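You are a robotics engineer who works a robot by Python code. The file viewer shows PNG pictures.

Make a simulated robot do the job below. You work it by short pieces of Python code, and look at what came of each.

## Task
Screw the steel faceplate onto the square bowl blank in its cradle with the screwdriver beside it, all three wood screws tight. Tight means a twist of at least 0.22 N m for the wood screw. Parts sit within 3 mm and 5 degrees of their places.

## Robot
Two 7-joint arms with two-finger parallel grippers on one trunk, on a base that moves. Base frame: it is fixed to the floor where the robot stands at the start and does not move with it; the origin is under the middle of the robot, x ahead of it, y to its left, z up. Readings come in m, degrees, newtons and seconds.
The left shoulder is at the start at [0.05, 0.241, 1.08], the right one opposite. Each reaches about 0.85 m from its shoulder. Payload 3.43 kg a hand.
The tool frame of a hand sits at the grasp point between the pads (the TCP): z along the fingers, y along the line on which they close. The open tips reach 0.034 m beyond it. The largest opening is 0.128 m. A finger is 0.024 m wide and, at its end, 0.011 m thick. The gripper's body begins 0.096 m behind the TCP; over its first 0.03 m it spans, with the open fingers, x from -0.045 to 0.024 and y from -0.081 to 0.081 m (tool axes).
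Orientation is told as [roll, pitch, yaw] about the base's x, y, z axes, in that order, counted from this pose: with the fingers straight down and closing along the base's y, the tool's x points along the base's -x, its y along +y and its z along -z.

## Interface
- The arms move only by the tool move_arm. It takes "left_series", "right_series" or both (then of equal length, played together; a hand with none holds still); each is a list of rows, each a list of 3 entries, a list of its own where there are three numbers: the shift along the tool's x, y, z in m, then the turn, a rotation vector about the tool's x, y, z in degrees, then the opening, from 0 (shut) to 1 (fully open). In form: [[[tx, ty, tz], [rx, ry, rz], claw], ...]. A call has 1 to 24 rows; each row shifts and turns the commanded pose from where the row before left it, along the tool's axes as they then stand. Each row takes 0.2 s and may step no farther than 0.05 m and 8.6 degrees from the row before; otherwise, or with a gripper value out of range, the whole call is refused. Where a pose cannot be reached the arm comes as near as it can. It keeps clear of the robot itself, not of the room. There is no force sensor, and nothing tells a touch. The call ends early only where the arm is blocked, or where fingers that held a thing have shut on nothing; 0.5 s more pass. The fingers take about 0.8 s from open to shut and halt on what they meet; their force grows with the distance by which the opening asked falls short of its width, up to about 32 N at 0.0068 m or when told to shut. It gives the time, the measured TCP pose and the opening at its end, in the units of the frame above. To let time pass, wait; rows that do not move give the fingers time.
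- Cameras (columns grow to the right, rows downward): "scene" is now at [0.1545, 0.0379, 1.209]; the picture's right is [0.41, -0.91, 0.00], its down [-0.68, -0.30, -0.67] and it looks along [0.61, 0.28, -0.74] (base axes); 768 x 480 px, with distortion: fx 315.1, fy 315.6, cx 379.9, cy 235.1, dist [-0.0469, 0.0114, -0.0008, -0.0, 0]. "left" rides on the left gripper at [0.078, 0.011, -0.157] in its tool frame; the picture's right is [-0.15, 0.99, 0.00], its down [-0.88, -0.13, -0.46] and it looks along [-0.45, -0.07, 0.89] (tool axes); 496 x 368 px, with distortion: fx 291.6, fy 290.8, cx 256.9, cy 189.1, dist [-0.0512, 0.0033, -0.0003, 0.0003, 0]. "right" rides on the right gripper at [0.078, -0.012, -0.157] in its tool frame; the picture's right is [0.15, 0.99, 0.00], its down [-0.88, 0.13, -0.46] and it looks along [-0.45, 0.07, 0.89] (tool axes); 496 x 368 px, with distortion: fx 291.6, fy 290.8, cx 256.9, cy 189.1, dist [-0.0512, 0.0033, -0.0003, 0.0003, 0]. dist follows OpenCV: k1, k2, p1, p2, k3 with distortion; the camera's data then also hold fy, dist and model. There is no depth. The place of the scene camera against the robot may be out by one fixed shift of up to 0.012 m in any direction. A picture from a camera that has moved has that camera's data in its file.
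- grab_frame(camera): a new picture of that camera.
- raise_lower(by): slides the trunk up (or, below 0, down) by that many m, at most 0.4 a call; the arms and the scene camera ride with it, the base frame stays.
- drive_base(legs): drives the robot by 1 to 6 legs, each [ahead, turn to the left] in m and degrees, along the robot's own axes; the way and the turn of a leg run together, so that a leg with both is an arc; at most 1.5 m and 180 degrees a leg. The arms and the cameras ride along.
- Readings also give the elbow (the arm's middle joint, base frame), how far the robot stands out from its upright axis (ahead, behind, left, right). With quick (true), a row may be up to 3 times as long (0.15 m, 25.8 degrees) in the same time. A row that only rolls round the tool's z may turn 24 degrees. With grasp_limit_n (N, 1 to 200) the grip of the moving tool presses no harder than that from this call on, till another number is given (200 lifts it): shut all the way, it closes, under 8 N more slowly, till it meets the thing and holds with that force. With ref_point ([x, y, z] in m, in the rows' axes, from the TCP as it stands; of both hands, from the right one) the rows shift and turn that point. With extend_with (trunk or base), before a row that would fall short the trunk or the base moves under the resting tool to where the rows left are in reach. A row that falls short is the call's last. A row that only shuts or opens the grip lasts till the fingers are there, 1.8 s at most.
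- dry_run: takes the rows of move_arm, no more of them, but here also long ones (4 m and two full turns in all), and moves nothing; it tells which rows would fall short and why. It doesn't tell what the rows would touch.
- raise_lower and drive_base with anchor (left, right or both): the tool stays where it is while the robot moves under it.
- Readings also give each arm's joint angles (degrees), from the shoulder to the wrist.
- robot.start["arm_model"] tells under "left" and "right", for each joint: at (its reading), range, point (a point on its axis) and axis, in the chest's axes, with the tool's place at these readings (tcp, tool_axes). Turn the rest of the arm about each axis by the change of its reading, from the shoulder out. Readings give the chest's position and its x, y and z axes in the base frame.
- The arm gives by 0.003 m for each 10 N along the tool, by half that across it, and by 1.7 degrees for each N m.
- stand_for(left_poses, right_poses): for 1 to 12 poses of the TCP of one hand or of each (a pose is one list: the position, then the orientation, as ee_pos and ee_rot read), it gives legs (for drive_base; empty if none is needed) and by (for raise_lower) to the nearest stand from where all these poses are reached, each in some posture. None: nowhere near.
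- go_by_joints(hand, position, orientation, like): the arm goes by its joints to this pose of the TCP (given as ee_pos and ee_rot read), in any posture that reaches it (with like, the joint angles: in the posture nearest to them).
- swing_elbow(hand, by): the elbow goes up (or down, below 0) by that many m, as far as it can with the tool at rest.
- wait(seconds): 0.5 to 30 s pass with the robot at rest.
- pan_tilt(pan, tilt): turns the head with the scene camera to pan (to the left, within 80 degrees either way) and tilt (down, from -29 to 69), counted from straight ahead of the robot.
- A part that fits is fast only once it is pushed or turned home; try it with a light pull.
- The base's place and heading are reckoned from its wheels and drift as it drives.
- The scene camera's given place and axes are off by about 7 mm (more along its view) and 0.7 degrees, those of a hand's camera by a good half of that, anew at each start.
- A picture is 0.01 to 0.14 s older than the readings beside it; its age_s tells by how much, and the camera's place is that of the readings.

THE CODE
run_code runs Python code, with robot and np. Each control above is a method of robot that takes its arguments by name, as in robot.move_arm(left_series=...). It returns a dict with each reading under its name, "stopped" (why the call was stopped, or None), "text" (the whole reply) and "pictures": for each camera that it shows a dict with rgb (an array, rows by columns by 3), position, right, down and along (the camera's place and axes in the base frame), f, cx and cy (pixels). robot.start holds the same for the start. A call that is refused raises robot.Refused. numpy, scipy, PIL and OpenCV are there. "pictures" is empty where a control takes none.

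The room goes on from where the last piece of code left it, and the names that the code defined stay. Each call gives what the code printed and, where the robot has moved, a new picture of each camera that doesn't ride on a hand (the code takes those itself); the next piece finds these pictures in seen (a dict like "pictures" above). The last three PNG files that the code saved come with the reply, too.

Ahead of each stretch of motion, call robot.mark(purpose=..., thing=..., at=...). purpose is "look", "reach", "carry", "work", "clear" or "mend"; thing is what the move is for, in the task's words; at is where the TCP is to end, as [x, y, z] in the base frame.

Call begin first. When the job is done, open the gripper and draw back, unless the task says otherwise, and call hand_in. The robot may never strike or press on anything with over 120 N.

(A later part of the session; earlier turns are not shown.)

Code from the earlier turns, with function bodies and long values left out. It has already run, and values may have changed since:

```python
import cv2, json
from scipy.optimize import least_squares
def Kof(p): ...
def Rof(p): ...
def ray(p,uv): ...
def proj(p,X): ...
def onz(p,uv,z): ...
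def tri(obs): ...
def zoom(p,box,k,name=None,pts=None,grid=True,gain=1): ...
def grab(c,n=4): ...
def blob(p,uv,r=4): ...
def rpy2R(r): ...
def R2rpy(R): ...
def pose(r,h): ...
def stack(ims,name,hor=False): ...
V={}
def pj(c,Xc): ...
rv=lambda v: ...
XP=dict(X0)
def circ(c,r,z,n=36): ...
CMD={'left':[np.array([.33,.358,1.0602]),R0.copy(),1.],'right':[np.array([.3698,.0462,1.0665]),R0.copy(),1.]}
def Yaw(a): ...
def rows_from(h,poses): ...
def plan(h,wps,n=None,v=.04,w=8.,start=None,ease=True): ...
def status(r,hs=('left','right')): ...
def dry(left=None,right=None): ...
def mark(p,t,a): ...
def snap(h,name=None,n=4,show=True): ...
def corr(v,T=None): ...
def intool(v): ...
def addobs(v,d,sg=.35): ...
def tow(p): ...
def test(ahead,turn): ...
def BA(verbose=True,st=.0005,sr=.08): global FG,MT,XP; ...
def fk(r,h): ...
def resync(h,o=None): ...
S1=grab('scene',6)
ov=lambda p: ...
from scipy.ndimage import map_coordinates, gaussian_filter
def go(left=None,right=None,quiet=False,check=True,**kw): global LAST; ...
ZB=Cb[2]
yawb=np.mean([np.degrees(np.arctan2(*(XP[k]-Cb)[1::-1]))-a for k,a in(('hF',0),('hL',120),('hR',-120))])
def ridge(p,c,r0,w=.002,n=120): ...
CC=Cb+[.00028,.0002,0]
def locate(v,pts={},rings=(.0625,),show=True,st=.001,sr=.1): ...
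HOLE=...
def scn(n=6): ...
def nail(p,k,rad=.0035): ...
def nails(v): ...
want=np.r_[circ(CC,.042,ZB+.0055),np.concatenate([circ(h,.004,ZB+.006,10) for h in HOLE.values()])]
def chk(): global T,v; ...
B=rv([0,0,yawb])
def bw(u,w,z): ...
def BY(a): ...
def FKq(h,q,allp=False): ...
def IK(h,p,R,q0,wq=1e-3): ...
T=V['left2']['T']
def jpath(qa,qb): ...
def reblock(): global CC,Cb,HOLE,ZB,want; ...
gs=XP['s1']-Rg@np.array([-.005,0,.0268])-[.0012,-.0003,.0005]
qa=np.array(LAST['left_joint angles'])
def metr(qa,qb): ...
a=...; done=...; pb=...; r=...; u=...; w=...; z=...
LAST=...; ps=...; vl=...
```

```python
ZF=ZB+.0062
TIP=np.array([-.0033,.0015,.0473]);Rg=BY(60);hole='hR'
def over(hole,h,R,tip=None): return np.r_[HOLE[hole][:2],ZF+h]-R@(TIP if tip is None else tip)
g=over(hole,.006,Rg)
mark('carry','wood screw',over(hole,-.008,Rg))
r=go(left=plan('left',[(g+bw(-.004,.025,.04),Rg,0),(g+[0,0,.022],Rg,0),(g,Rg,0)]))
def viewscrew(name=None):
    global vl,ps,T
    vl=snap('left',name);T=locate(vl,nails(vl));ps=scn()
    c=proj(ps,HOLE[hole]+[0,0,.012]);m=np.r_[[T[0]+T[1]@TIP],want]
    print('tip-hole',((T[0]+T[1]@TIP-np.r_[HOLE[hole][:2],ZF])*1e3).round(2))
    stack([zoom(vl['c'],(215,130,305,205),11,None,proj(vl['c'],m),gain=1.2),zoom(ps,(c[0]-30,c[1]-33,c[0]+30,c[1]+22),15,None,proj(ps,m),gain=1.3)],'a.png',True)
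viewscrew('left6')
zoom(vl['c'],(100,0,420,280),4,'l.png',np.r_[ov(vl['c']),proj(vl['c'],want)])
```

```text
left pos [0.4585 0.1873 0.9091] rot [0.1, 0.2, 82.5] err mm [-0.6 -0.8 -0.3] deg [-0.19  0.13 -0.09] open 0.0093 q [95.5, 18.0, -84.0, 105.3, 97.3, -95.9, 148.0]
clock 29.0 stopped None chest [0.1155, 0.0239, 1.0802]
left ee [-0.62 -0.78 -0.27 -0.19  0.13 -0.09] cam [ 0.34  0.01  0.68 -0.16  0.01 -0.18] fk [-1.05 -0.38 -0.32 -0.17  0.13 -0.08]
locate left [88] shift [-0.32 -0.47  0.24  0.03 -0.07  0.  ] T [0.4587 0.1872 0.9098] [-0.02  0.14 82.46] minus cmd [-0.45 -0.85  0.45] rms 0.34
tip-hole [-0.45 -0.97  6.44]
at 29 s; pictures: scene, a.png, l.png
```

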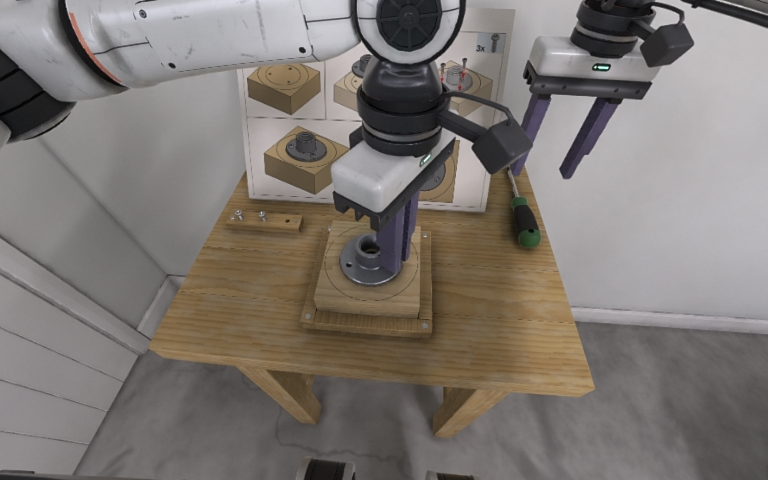

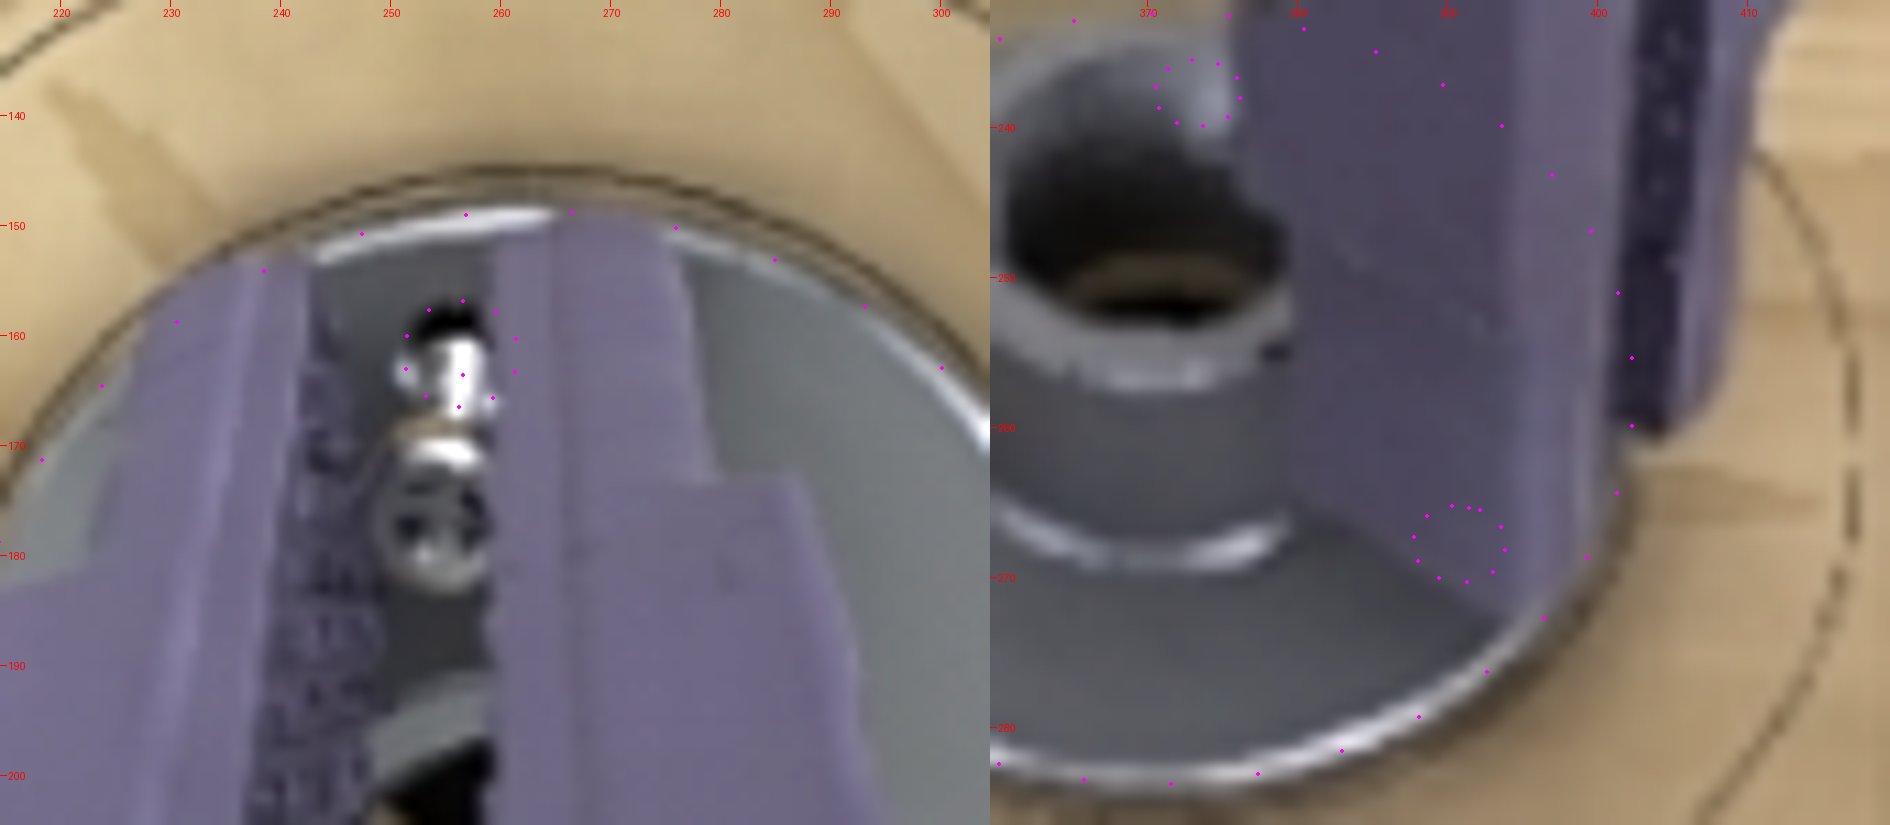

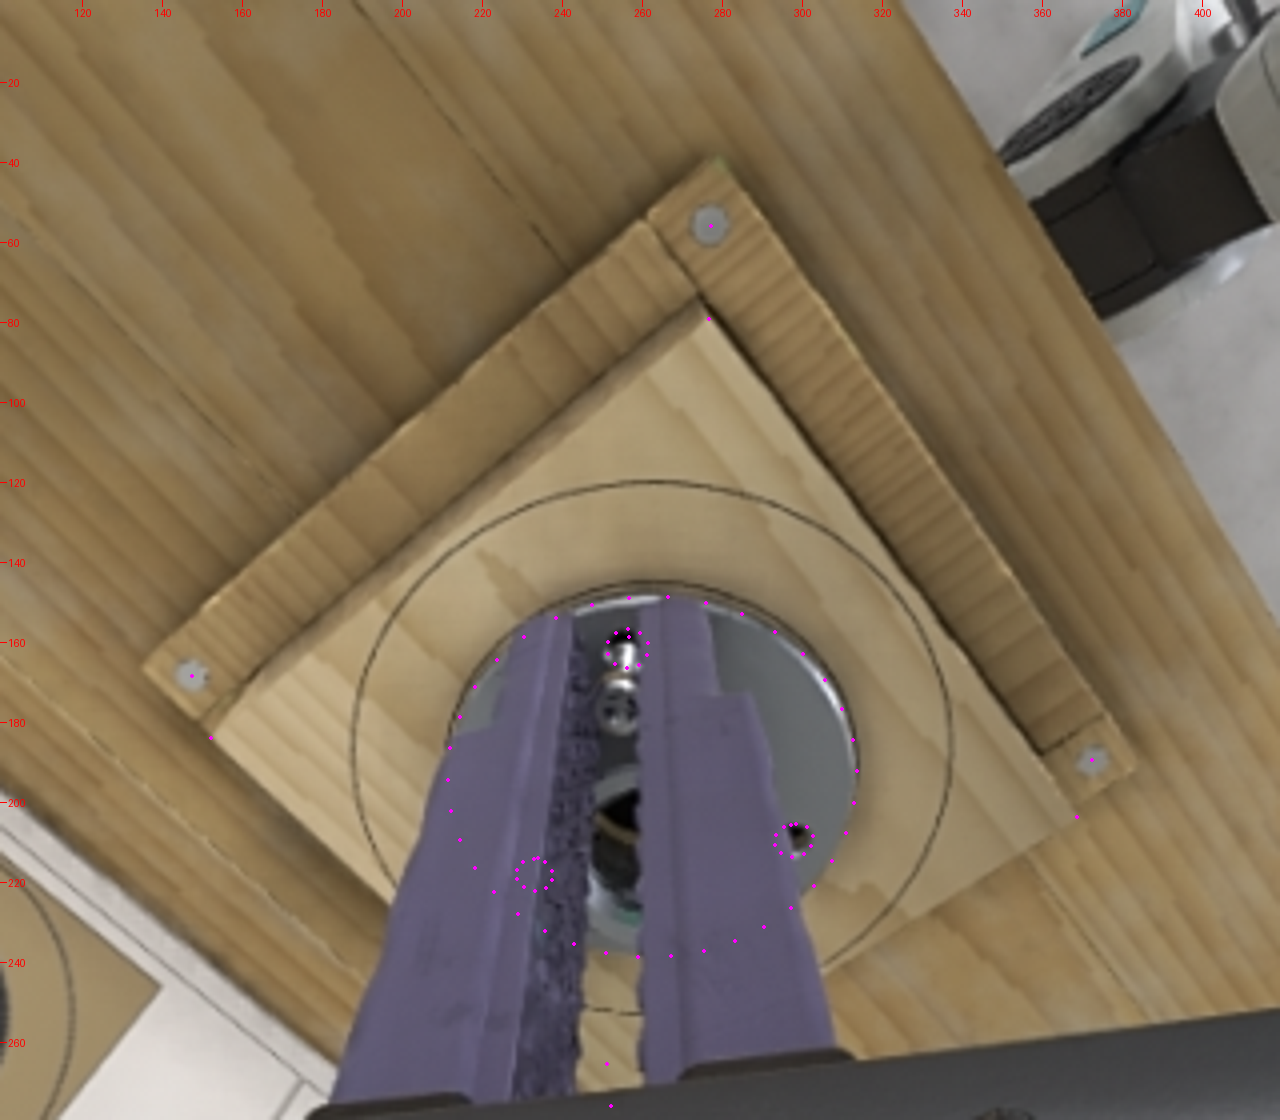

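```python
t0=CMD['left'][0]+[.0004,.0008,0]
r=go(left=[(t0+[0,0,-z],Rg,0) for z in(.003,.006,.009)])
viewscrew()
```

```text
left pos [0.4602 0.1866 0.9013] rot [0.2, 0.3, 82.4] err mm [ 0.7 -2.3  0.9] deg [-0.27  0.24 -0.19] open 0.0093 q [94.7, 18.0, -84.7, 105.1, 96.4, -95.3, 147.6]
clock 29.9 stopped None chest [0.1154, 0.024, 1.0802]
left ee [ 0.68 -2.28  0.93 -0.27  0.24 -0.19] cam [ 0.05 -0.91  1.55 -0.16  0.11 -0.24] fk [ 0.18 -0.33  0.41 -0.15  0.25 -0.13]
locate left [89] shift [-0.01  0.39  0.22  0.02 -0.05 -0.01] T [0.4599 0.1877 0.9018] [ 0.09  0.21 82.36] minus cmd [ 0.36 -1.2   1.46] rms 0.34
tip-hole [ 0.67 -0.56 -1.55]
at 30 s; pictures: scene, a.png
```

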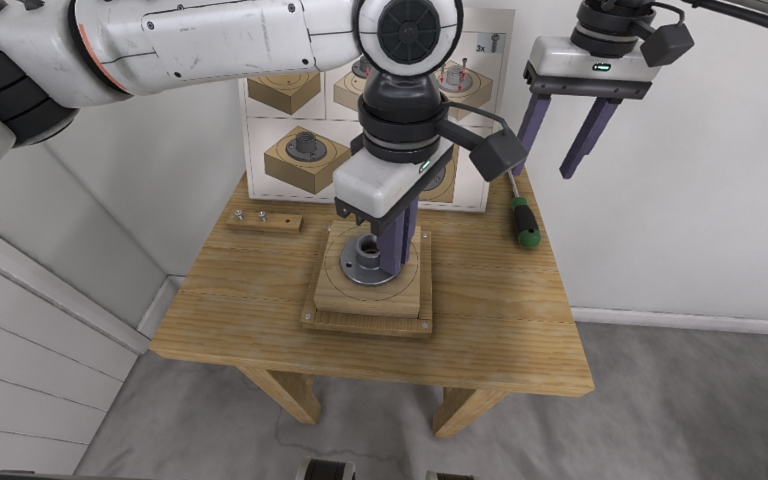

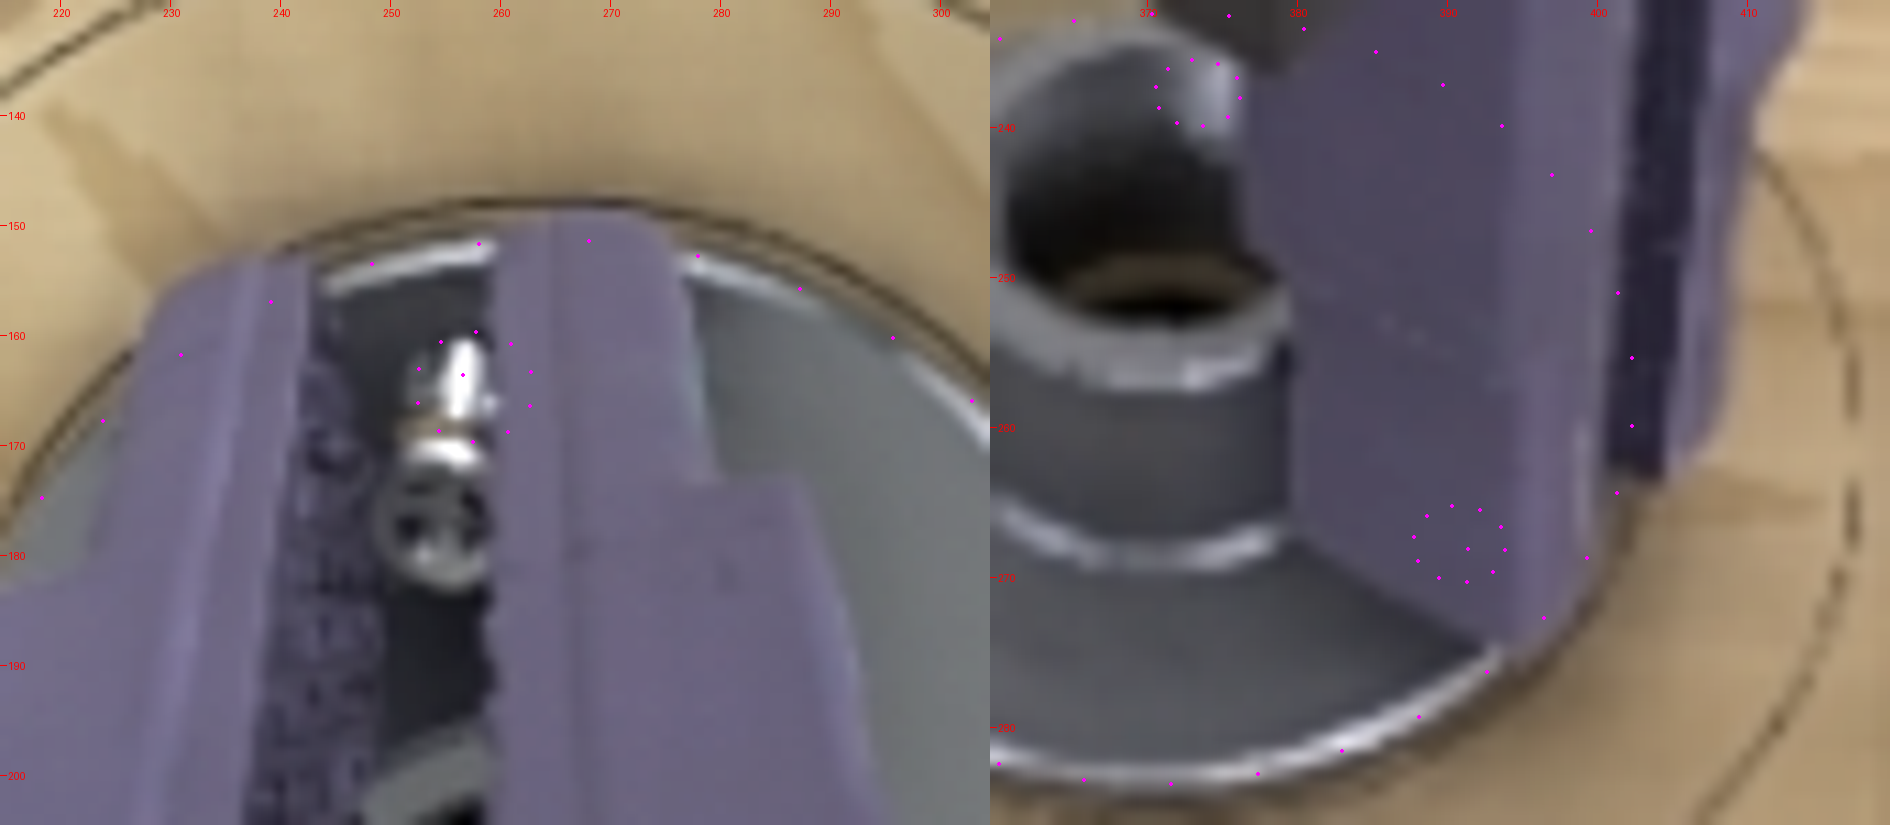

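```python
t0=CMD['left'][0]+[-.0006,.0003,0]
r=go(left=[(t0+[0,0,-z],Rg,0) for z in(.001,.0045)])
viewscrew()
```

```text
left pos [0.4591 0.1865 0.8971] rot [0.1, 0.3, 82.3] err mm [ 0.2 -2.7  1.2] deg [-0.28  0.14 -0.29] open 0.0093 q [94.3, 18.2, -84.8, 105.6, 96.0, -95.0, 147.7]
clock 30.6 stopped None chest [0.1163, 0.0225, 1.0791]
left ee [ 0.18 -2.68  1.23 -0.28  0.14 -0.29] cam [-0.41 -3.04  2.14 -0.27  0.03 -0.33] fk [ 0.56 -2.42  1.03 -0.27  0.14 -0.29]
locate left [88] shift [-1.02  0.83  1.5   0.01 -0.09  0.06] T [0.4578 0.1871 0.8991] [-0.04  0.26 82.34] minus cmd [-1.14 -2.03  3.18] rms 0.71
tip-hole [-1.32 -1.15 -4.33]
at 31 s; pictures: scene, a.png
```

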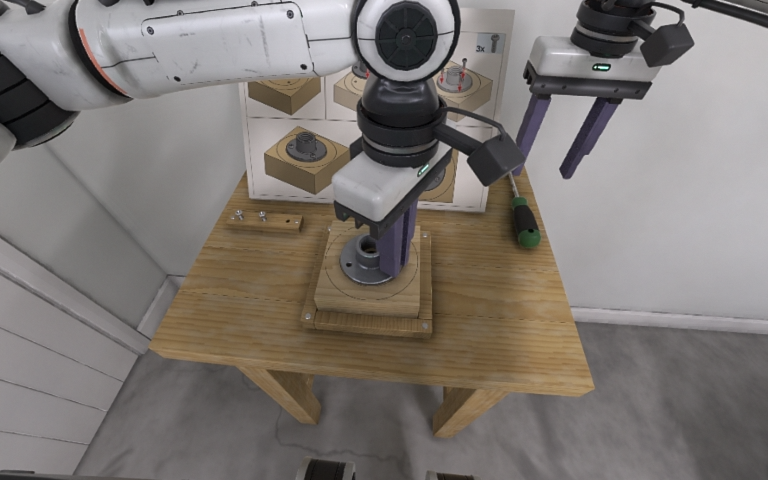

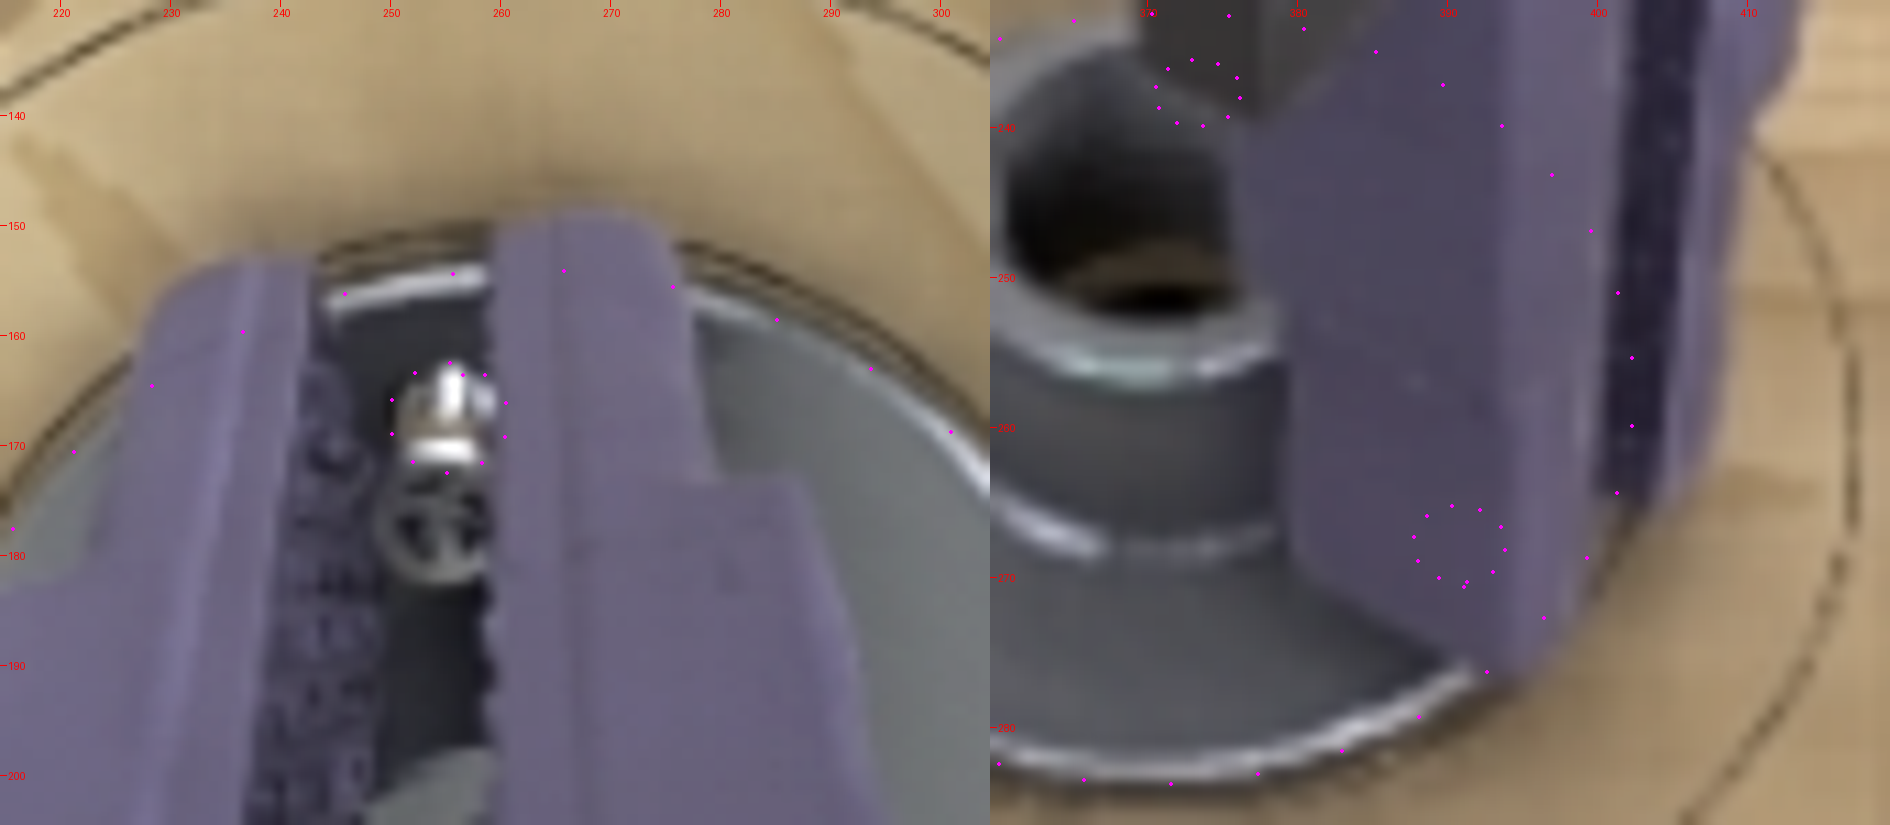

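```python
def shift(a,b,box,mode=cv2.MOTION_TRANSLATION):
    x0,y0,x1,y1=box
    f=lambda p:(lambda g:(g/gaussian_filter(g,4))[y0:y1,x0:x1].astype(np.float32))(cv2.cvtColor(p['rgb'],cv2.COLOR_RGB2GRAY).astype(float))
    try:
        cc,W=cv2.findTransformECC(f(a),f(b),np.eye(2,3,dtype=np.float32),mode,(3,100,1e-5),None,3);return W[:,2].round(2),round(cc,2)
    except Exception as e: return None
for n,bx in dict(table=(190,250,290,340),tableR=(460,300,560,370),blockL=(322,235,338,295),blockN=(330,290,410,305),nail=(298,308,316,326),nail2=(415,318,433,335),rack=(225,205,272,232),board=(255,130,320,190)).items(): print(n,shift(S1,ps,bx))
v2=dict(vl);locate(v2,{},st=.002);locate(v2,nails(vl),rings=(),st=.002);print(nails(vl))
zoom(vl['c'],(100,0,420,280),5,'l.png',np.r_[ov(vl['c']),proj(vl['c'],want),proj(vl['c'],circ(CC,.0625,ZB))])
```

```text
table (array([ 0.79, -0.2 ], dtype=float32), 0.76)
tableR None
blockL (array([ 0.06, -0.68], dtype=float32), 0.79)
blockN None
nail (array([0.29, 0.06], dtype=float32), 0.8)
nail2 None
rack (array([ 0.06, -0.04], dtype=float32), 0.94)
board (array([0.17, 0.01], dtype=float32), 0.98)
locate left [88] shift [-1.01  0.82  1.56 -0.03 -0.01  0.  ] T [0.4578 0.1871 0.8991] [ 0.03  0.31 82.28] minus cmd [-1.12 -2.03  3.25] rms 0.34
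locate left [] shift [-0.14  1.55  0.9  -0.01 -0.05  0.02] T [0.4587 0.1879 0.8985] [-0.    0.29 82.3 ] minus cmd [-0.25 -1.31  2.59] rms 0.52
{'nNL': array([376.9476, 194.8521]), 'nNR': array([277.3703,  55.9556]), 'nFR': array([143.2307, 173.0361])}
at 31 s; pictures: l.png
```

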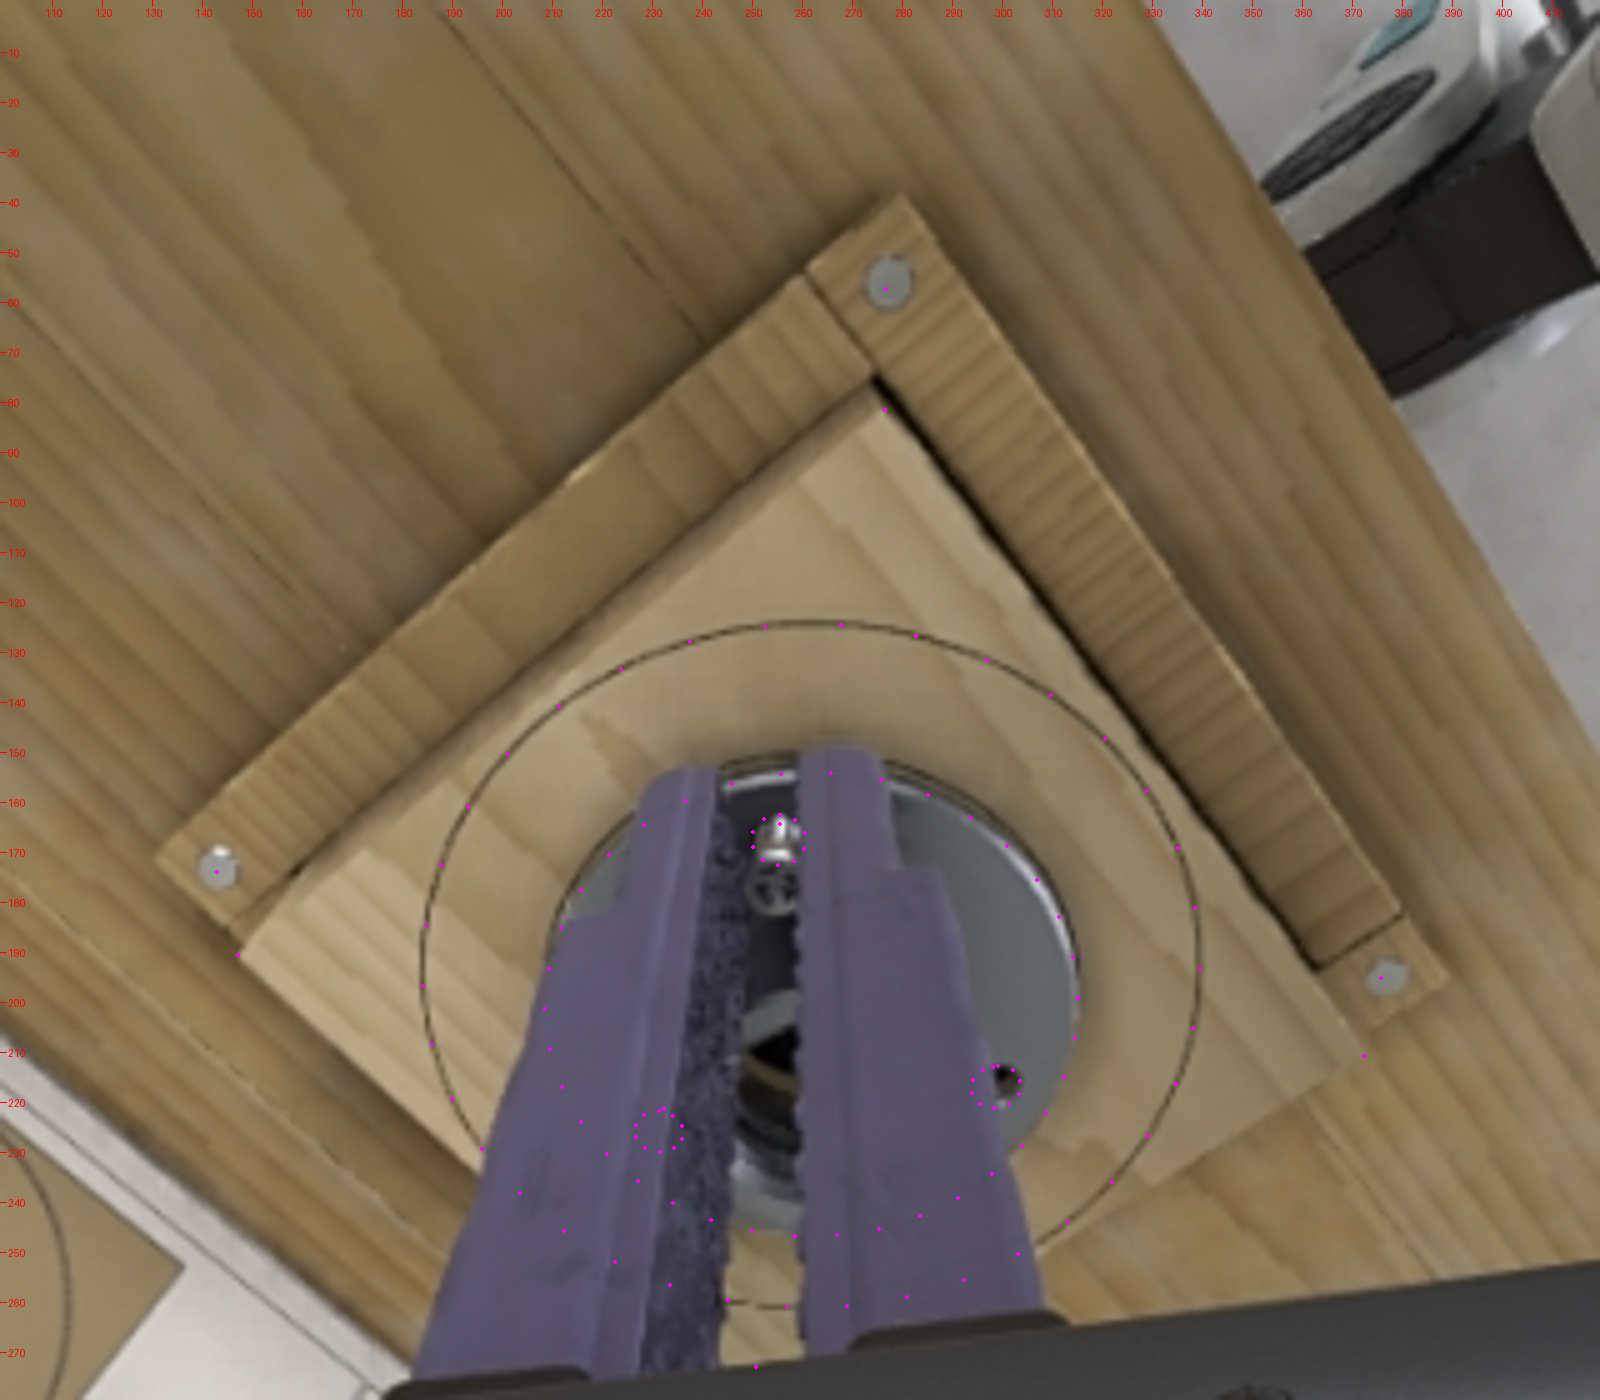

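```python
def release_and_next(k,a,xoff):
    global Rg,gs,vl,ps,T
    t0,R=CMD['left'][0]+[0,0,.001],CMD['left'][1]
    mark('clear','wood screw',t0+[0,0,.035])
    go(left=[(CMD['left'][0],R,.17),(t0+[0,0,.012],R,.17),(t0+[0,0,.036],R,.17)],quiet=True)
    if k is None: return
    Rg=BY(a);gs=XP[k]-Rg@np.array([xoff,0,.0268])
    mark('reach','wood screw',gs)
    go(left=plan('left',[(gs+bw(-.03,-.07,.075),Rg,.2),(gs+[0,0,.02],Rg,.2)]))
    vl=snap('left');ps=scn()
    stack([zoom(vl['c'],(170,115,340,215),6,None,ov(vl['c']),gain=1.2),zoom(ps,(330,215,415,295),11,None,None,gain=1.3)],'a.png',True)
release_and_next('s2',20,.004)
```

```text
left pos [0.475  0.4362 0.8752] rot [-0.1, 0.2, 42.5] err mm [0.4 0.7 1. ] deg [-0.21  0.08 -0.09] open 0.0247 q [87.7, 46.8, -81.6, 95.2, 89.2, -96.9, 68.2]
clock 34.4 stopped None chest [0.116, 0.0234, 1.0815]
left ee [ 0.45  0.7   1.   -0.21  0.08 -0.09] cam [ 0.39  0.19  0.26 -0.17 -0.02 -0.15] fk [ 0.08  0.88  0.55 -0.11  0.13 -0.16]
at 34 s; pictures: scene, a.png
```

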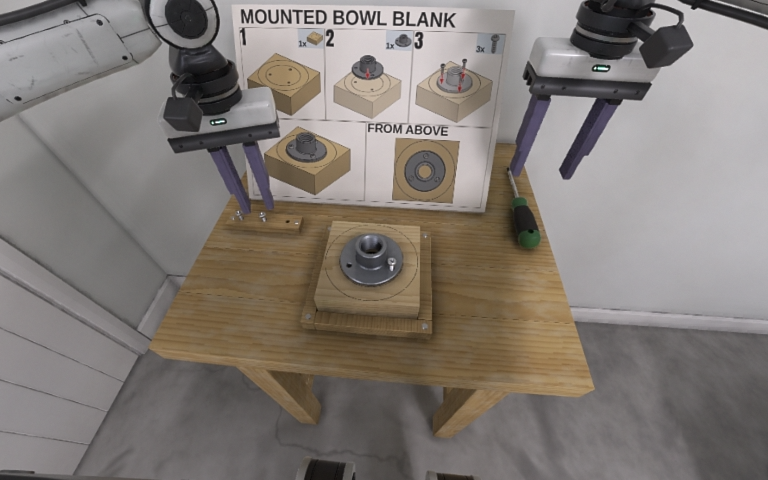

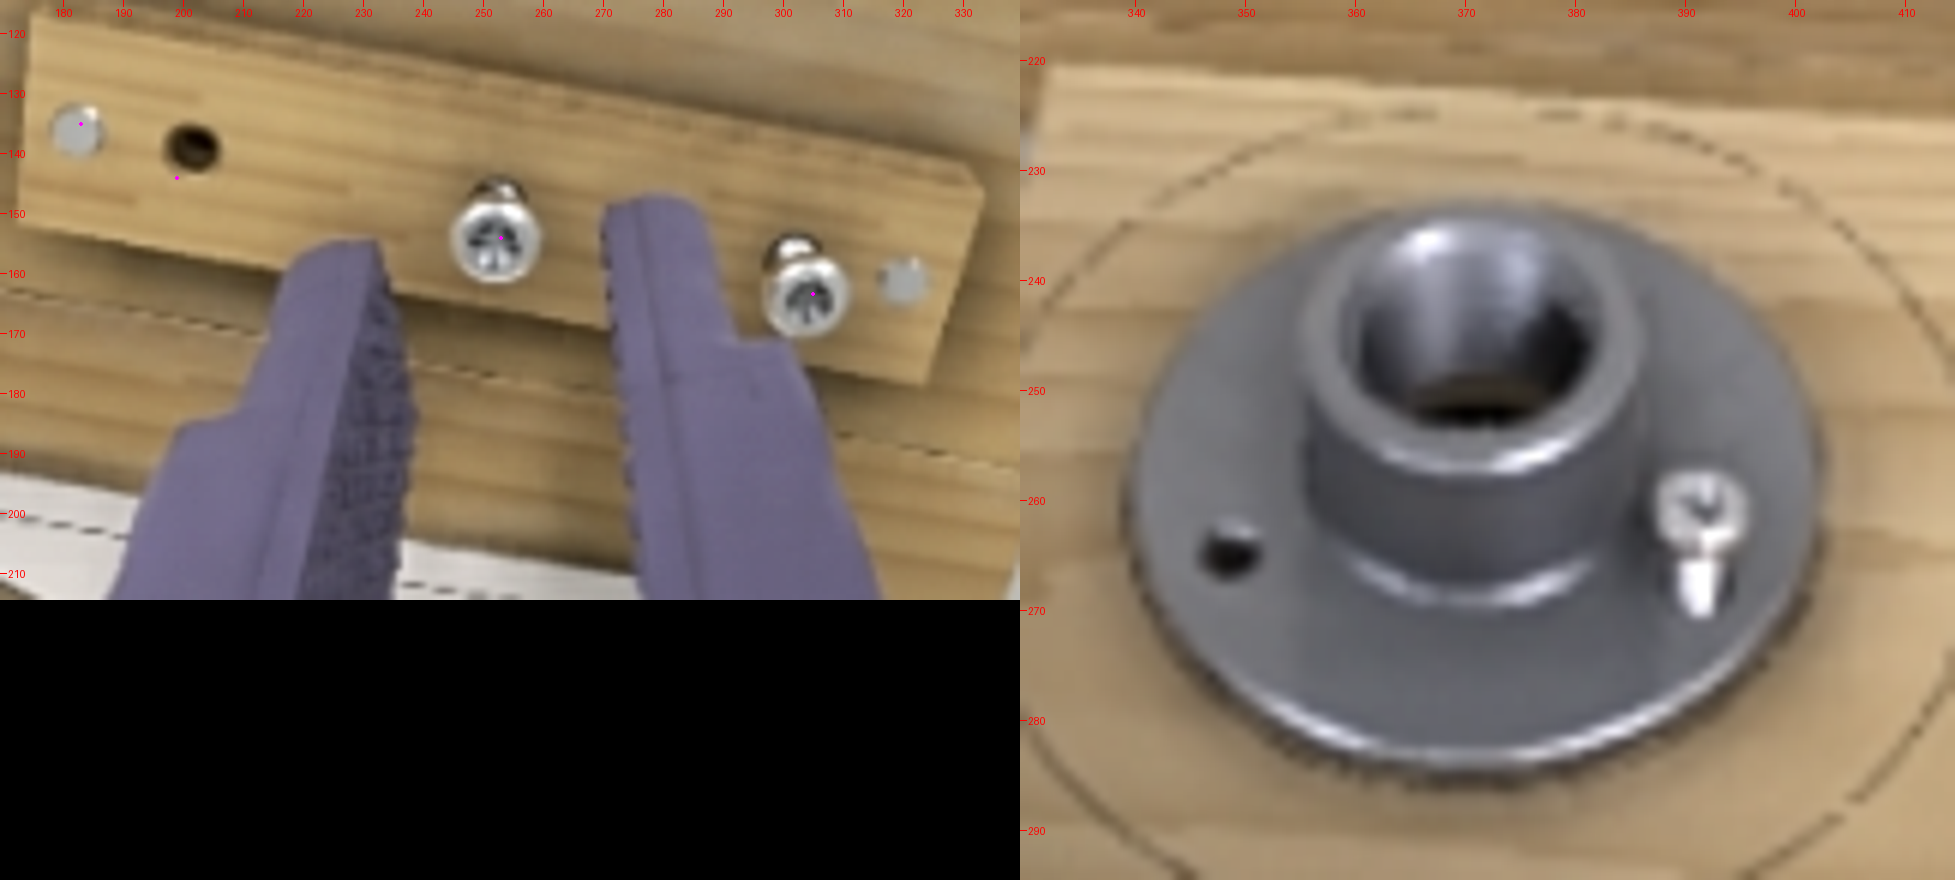

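```python
def height(p,uv,hole):
    o,d=ray(p,uv);H=HOLE[hole];k=((H[:2]-o[:2])@d[:2])/(d[:2]@d[:2]);X=o+k*d;return ((X-np.r_[H[:2],ZF])@B*1e3).round(1)
def blockfit(p):
    W=np.array([onz(p,u,ZB) for u in ridge(p,CC,.0625,.003)])
    f=least_squares(lambda x:np.linalg.norm(W[:,:2]*1e3-x[:2],axis=1)-62.5,CC[:2]*1e3,loss='soft_l1',f_scale=.2);return (f.x-CC[:2]*1e3).round(2)
print(height(ps,(391.5,260.7),'hR'),blockfit(ps),blockfit(V['scene1']['c']))
def pick_and_carry(k,uv,xoff,hl,a):
    global Rg,hole,TIP
    X=onz(vl['c'],uv,XP[k][2]);off=(vl['t']-CMD['left'][0])*.6
    g=X-Rg@np.array([xoff,0.0003,.0268])-off;print((g-gs)*1e3)
    mark('reach','wood screw',g)
    go(left=plan('left',[(g,Rg,.17)],n=2)+[(g,Rg,0)])
    assert .007<LAST['left_opening']<.012
    hole=hl;TIP=np.array([xoff,.0006,.0473]);R2=BY(a);e=over(hole,.005,R2)
    mark('carry','wood screw',over(hole,-.005,R2))
    go(left=plan('left',[(g+[0,0,.02],Rg,0),(g+bw(-.01,-.02,.06),None,0),(e+bw(0,.03,.035),R2,0),(e+[0,0,.018],R2,0),(e,R2,0)],v=.035))
    Rg=R2;viewscrew()
pick_and_carry('s2',(252.2,154.5),.004,'hF',0)
```

```text
[ 0.  -0.5 15.7] [0.39 0.07] [ 0.07 -0.2 ]
[ 0.5008 -0.8515 -0.379 ]
left pos [0.4737 0.4343 0.8546] rot [0.0, 0.1, 42.5] err mm [-1.4 -0.3  0.8] deg [-0.07  0.07 -0.09] open 0.0095 q [86.7, 47.1, -83.8, 95.9, 88.2, -94.0, 68.7]
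clock 35.6 stopped None chest [0.116, 0.0234, 1.0817]
left pos [0.4947 0.2337 0.9058] rot [-0.2, 0.0, 22.6] err mm [-1.  -2.8 -2.6] deg [-0.18 -0.08  0.01] open 0.0095 q [92.5, 21.3, -81.7, 98.2, 93.7, -98.5, 77.5]
clock 37.9 stopped None chest [0.1148, 0.0248, 1.0807]
left ee [-0.95 -2.85 -2.57 -0.18 -0.08  0.01] cam [-1.61 -2.71 -1.2  -0.17 -0.12 -0.07] fk [-2.32 -1.58 -0.7  -0.23 -0.13  0.03]
locate left [101] shift [-1.69  0.02  1.08  0.01 -0.08 -0.02] T [0.4927 0.2338 0.9076] [-0.22 -0.1  22.54] minus cmd [-2.98 -2.76 -0.81] rms 0.62
tip-hole [-2.83 -2.89  4.18]
at 38 s; pictures: scene, a.png
```

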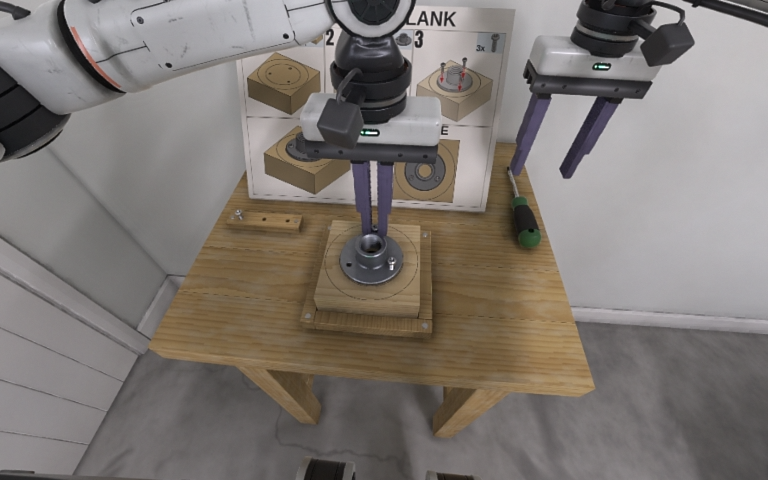

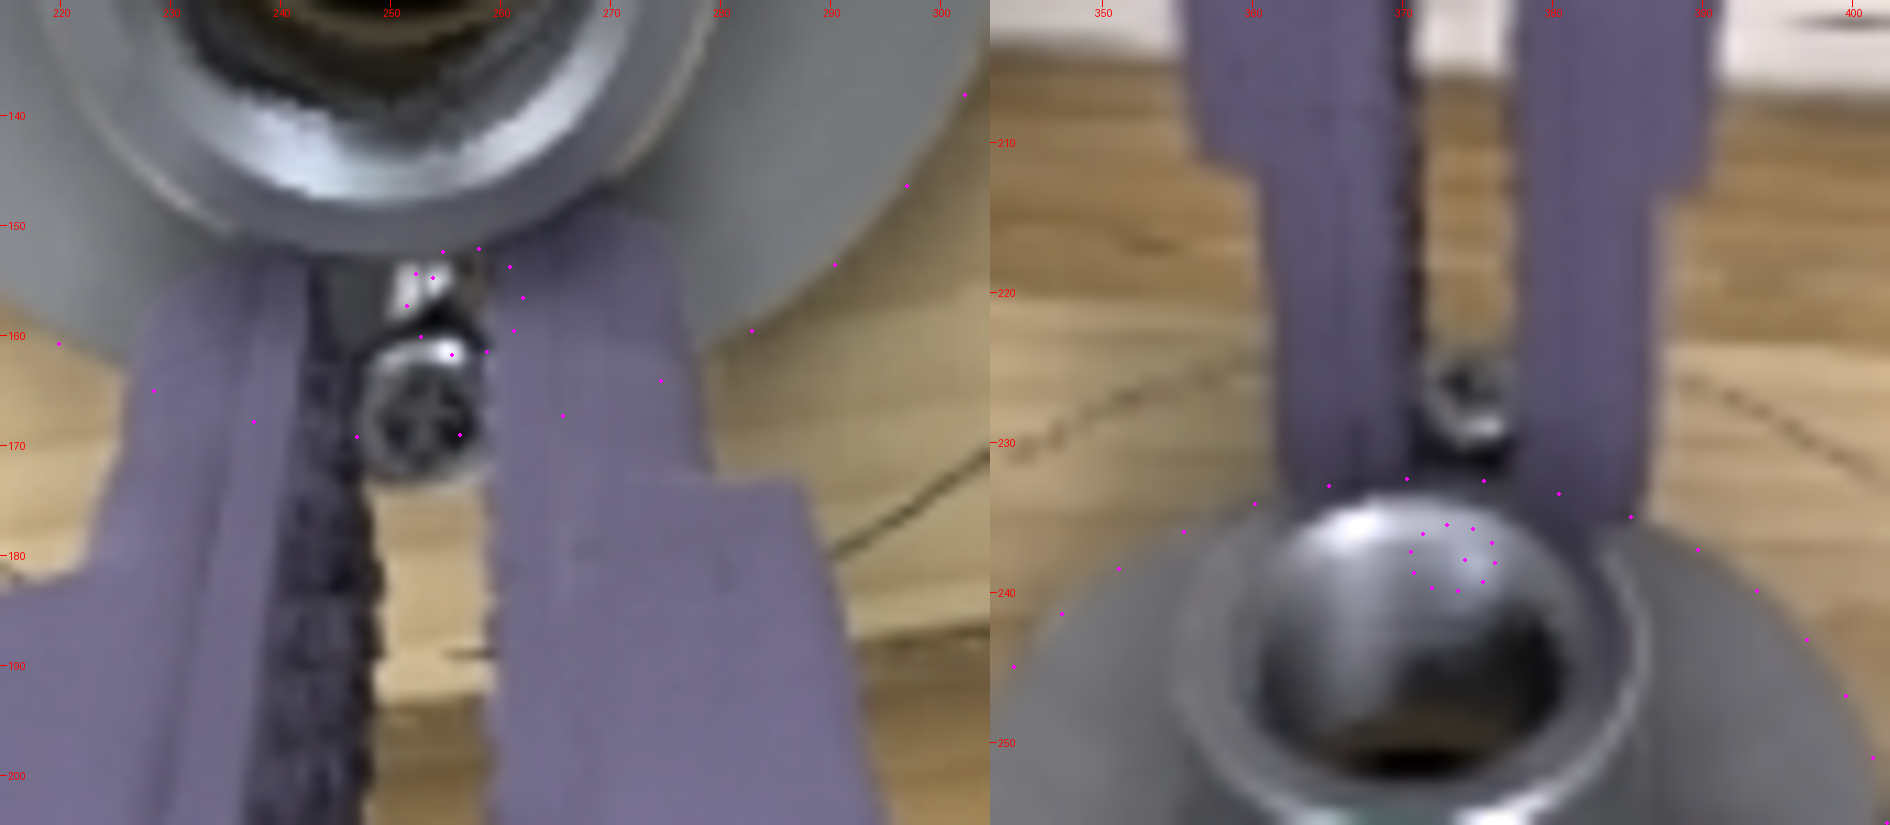

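```python
T=locate(vl,{},st=.002);print(blockfit(ps))
q=intool(vl)
for z in(.026,.027,.028): print(onz(q,(252.8,167.5),z),onz(q,(253.5,156.5),z+.0225))
X,e=tri([(ps,np.array((374.5,226.3))),(vl['c'],np.array((252.8,167.5)))]);print((X-T[0])@T[1],e)
zoom(vl['c'],(130,0,380,220),6,'l.png',np.r_[ov(vl['c']),proj(vl['c'],want),proj(vl['c'],circ(CC,.0625,ZB))])
```

```text
locate left [101] shift [-1.63  0.04  1.08  0.01 -0.01 -0.  ] T [0.4927 0.2338 0.9076] [-0.2  -0.03 22.56] minus cmd [-2.91 -2.74 -0.81] rms 0.29
[1.16 0.55]
[ 0.0028 -0.0001  0.026 ] [0.0022 0.     0.0485]
[ 0.0024 -0.0002  0.027 ] [ 0.0019 -0.      0.0495]
[ 0.0019 -0.0003  0.028 ] [ 0.0015 -0.0001  0.0505]
[ 0.0035 -0.0001  0.0239] [array([-0.2,  0.1]), array([-0.3,  0.2])]
at 38 s; pictures: l.png
```

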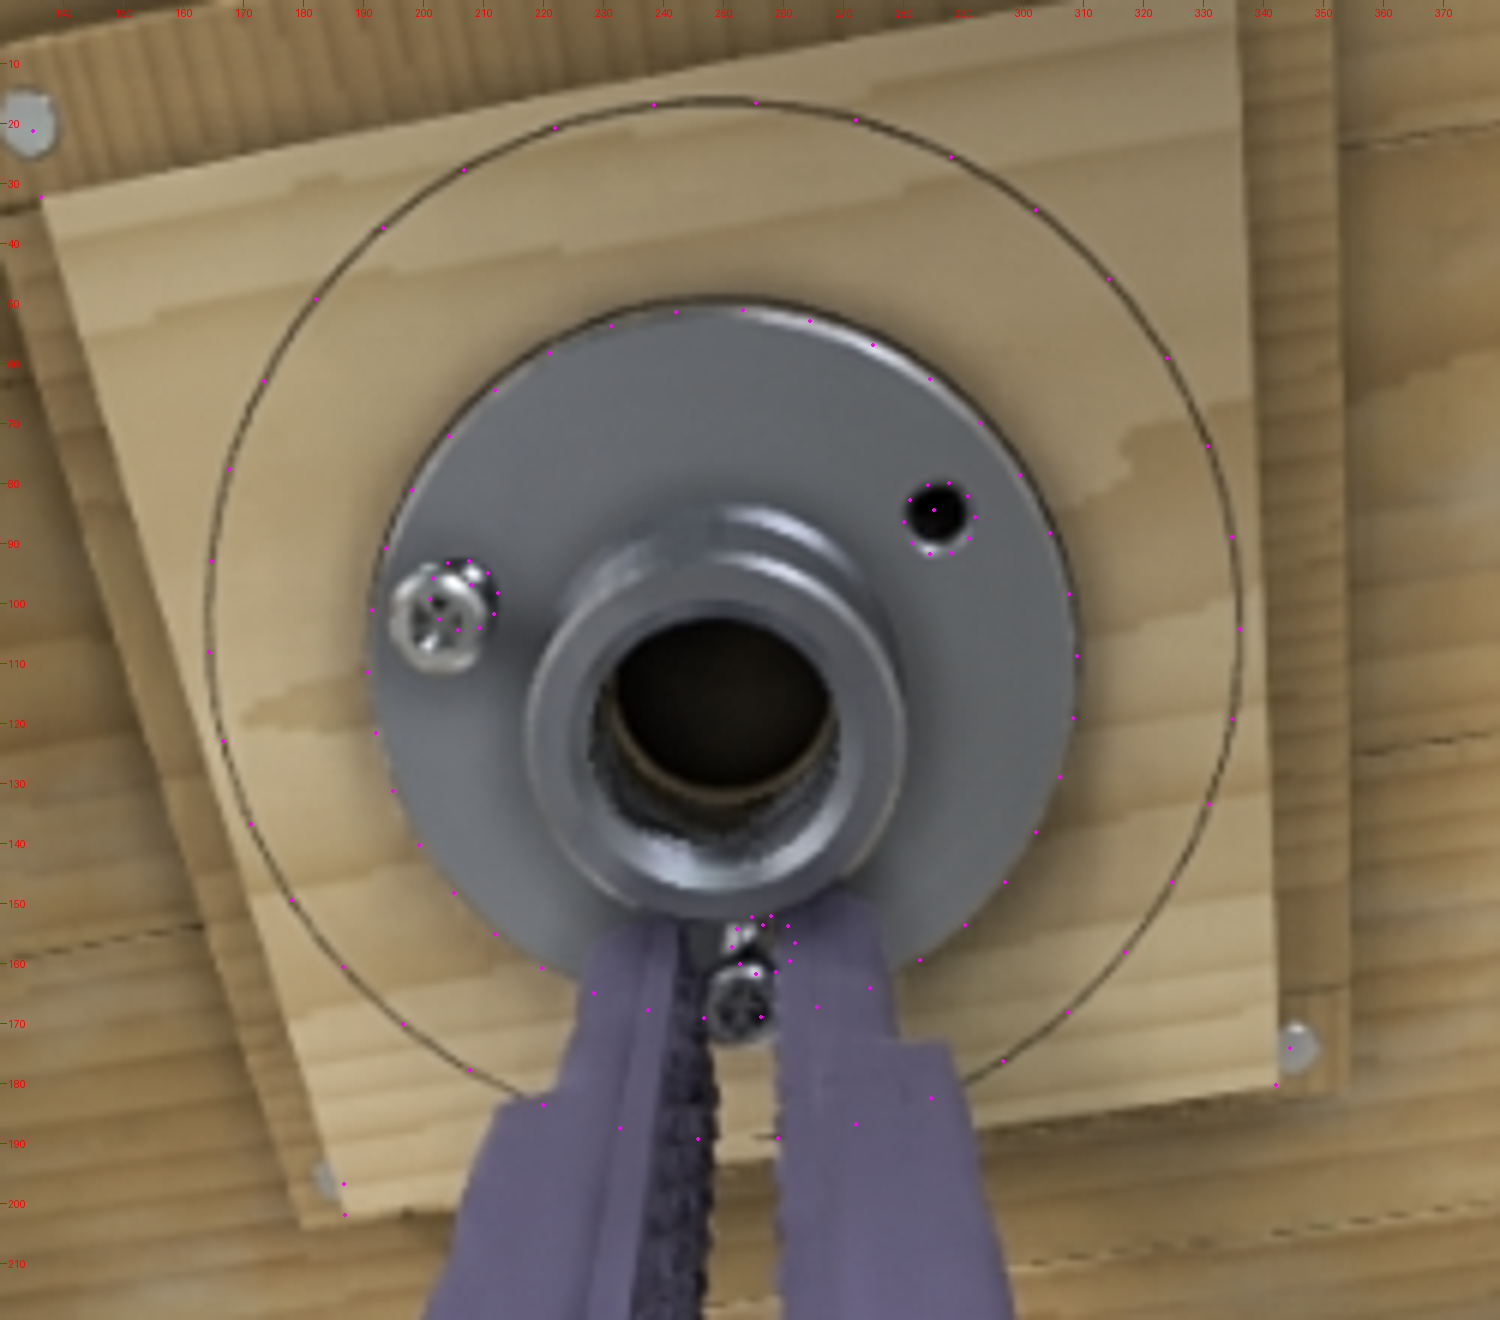

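```python
TIP=np.array([.002,0,.0493])
def viewscrew(name=None):
    global vl,ps,T
    vl=snap('left',name);T=locate(vl,{},st=.002);ps=scn()
    c=proj(ps,HOLE[hole]+[0,0,.012]);m=np.r_[[T[0]+T[1]@TIP],want]
    print('tip-hole',((T[0]+T[1]@TIP-np.r_[HOLE[hole][:2],ZF])*1e3).round(2),'block',blockfit(ps))
    stack([zoom(vl['c'],(215,130,305,205),11,None,proj(vl['c'],m),gain=1.2),zoom(ps,(c[0]-30,c[1]-33,c[0]+30,c[1]+22),15,None,proj(ps,m),gain=1.3)],'a.png',True)
def step(hs,gain=.85):
    e=T[0]+T[1]@TIP-np.r_[HOLE[hole][:2],ZF];t0=CMD['left'][0]-e*[gain,gain,1]
    go(left=[(t0+[0,0,h],CMD['left'][1],0) for h in hs]);viewscrew()
step([.002,.0008])
```

```text
left pos [0.4964 0.2391 0.9061] rot [-0.2, 0.1, 22.7] err mm [ 0.1  0.3 -0.9] deg [-0.22  0.02  0.11] open 0.0095 q [92.4, 21.5, -81.8, 97.6, 93.7, -98.7, 76.7]
clock 38.5 stopped None chest [0.1148, 0.0249, 1.0806]
left ee [ 0.12  0.28 -0.88 -0.22  0.02  0.11] cam [-0.02 -2.24 -0.96 -0.09  0.01 -0.03] fk [-1.55  0.17 -0.48 -0.13  0.2   0.03]
locate left [103] shift [-1.8  -0.7   0.57  0.   -0.    0.  ] T [0.4945 0.2371 0.9066] [-0.14  0.07 22.63] minus cmd [-1.76 -1.67 -0.35] rms 0.25
tip-hole [0.94 0.68 1.26] block [1.21 0.58]
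at 39 s; pictures: scene, a.png
```

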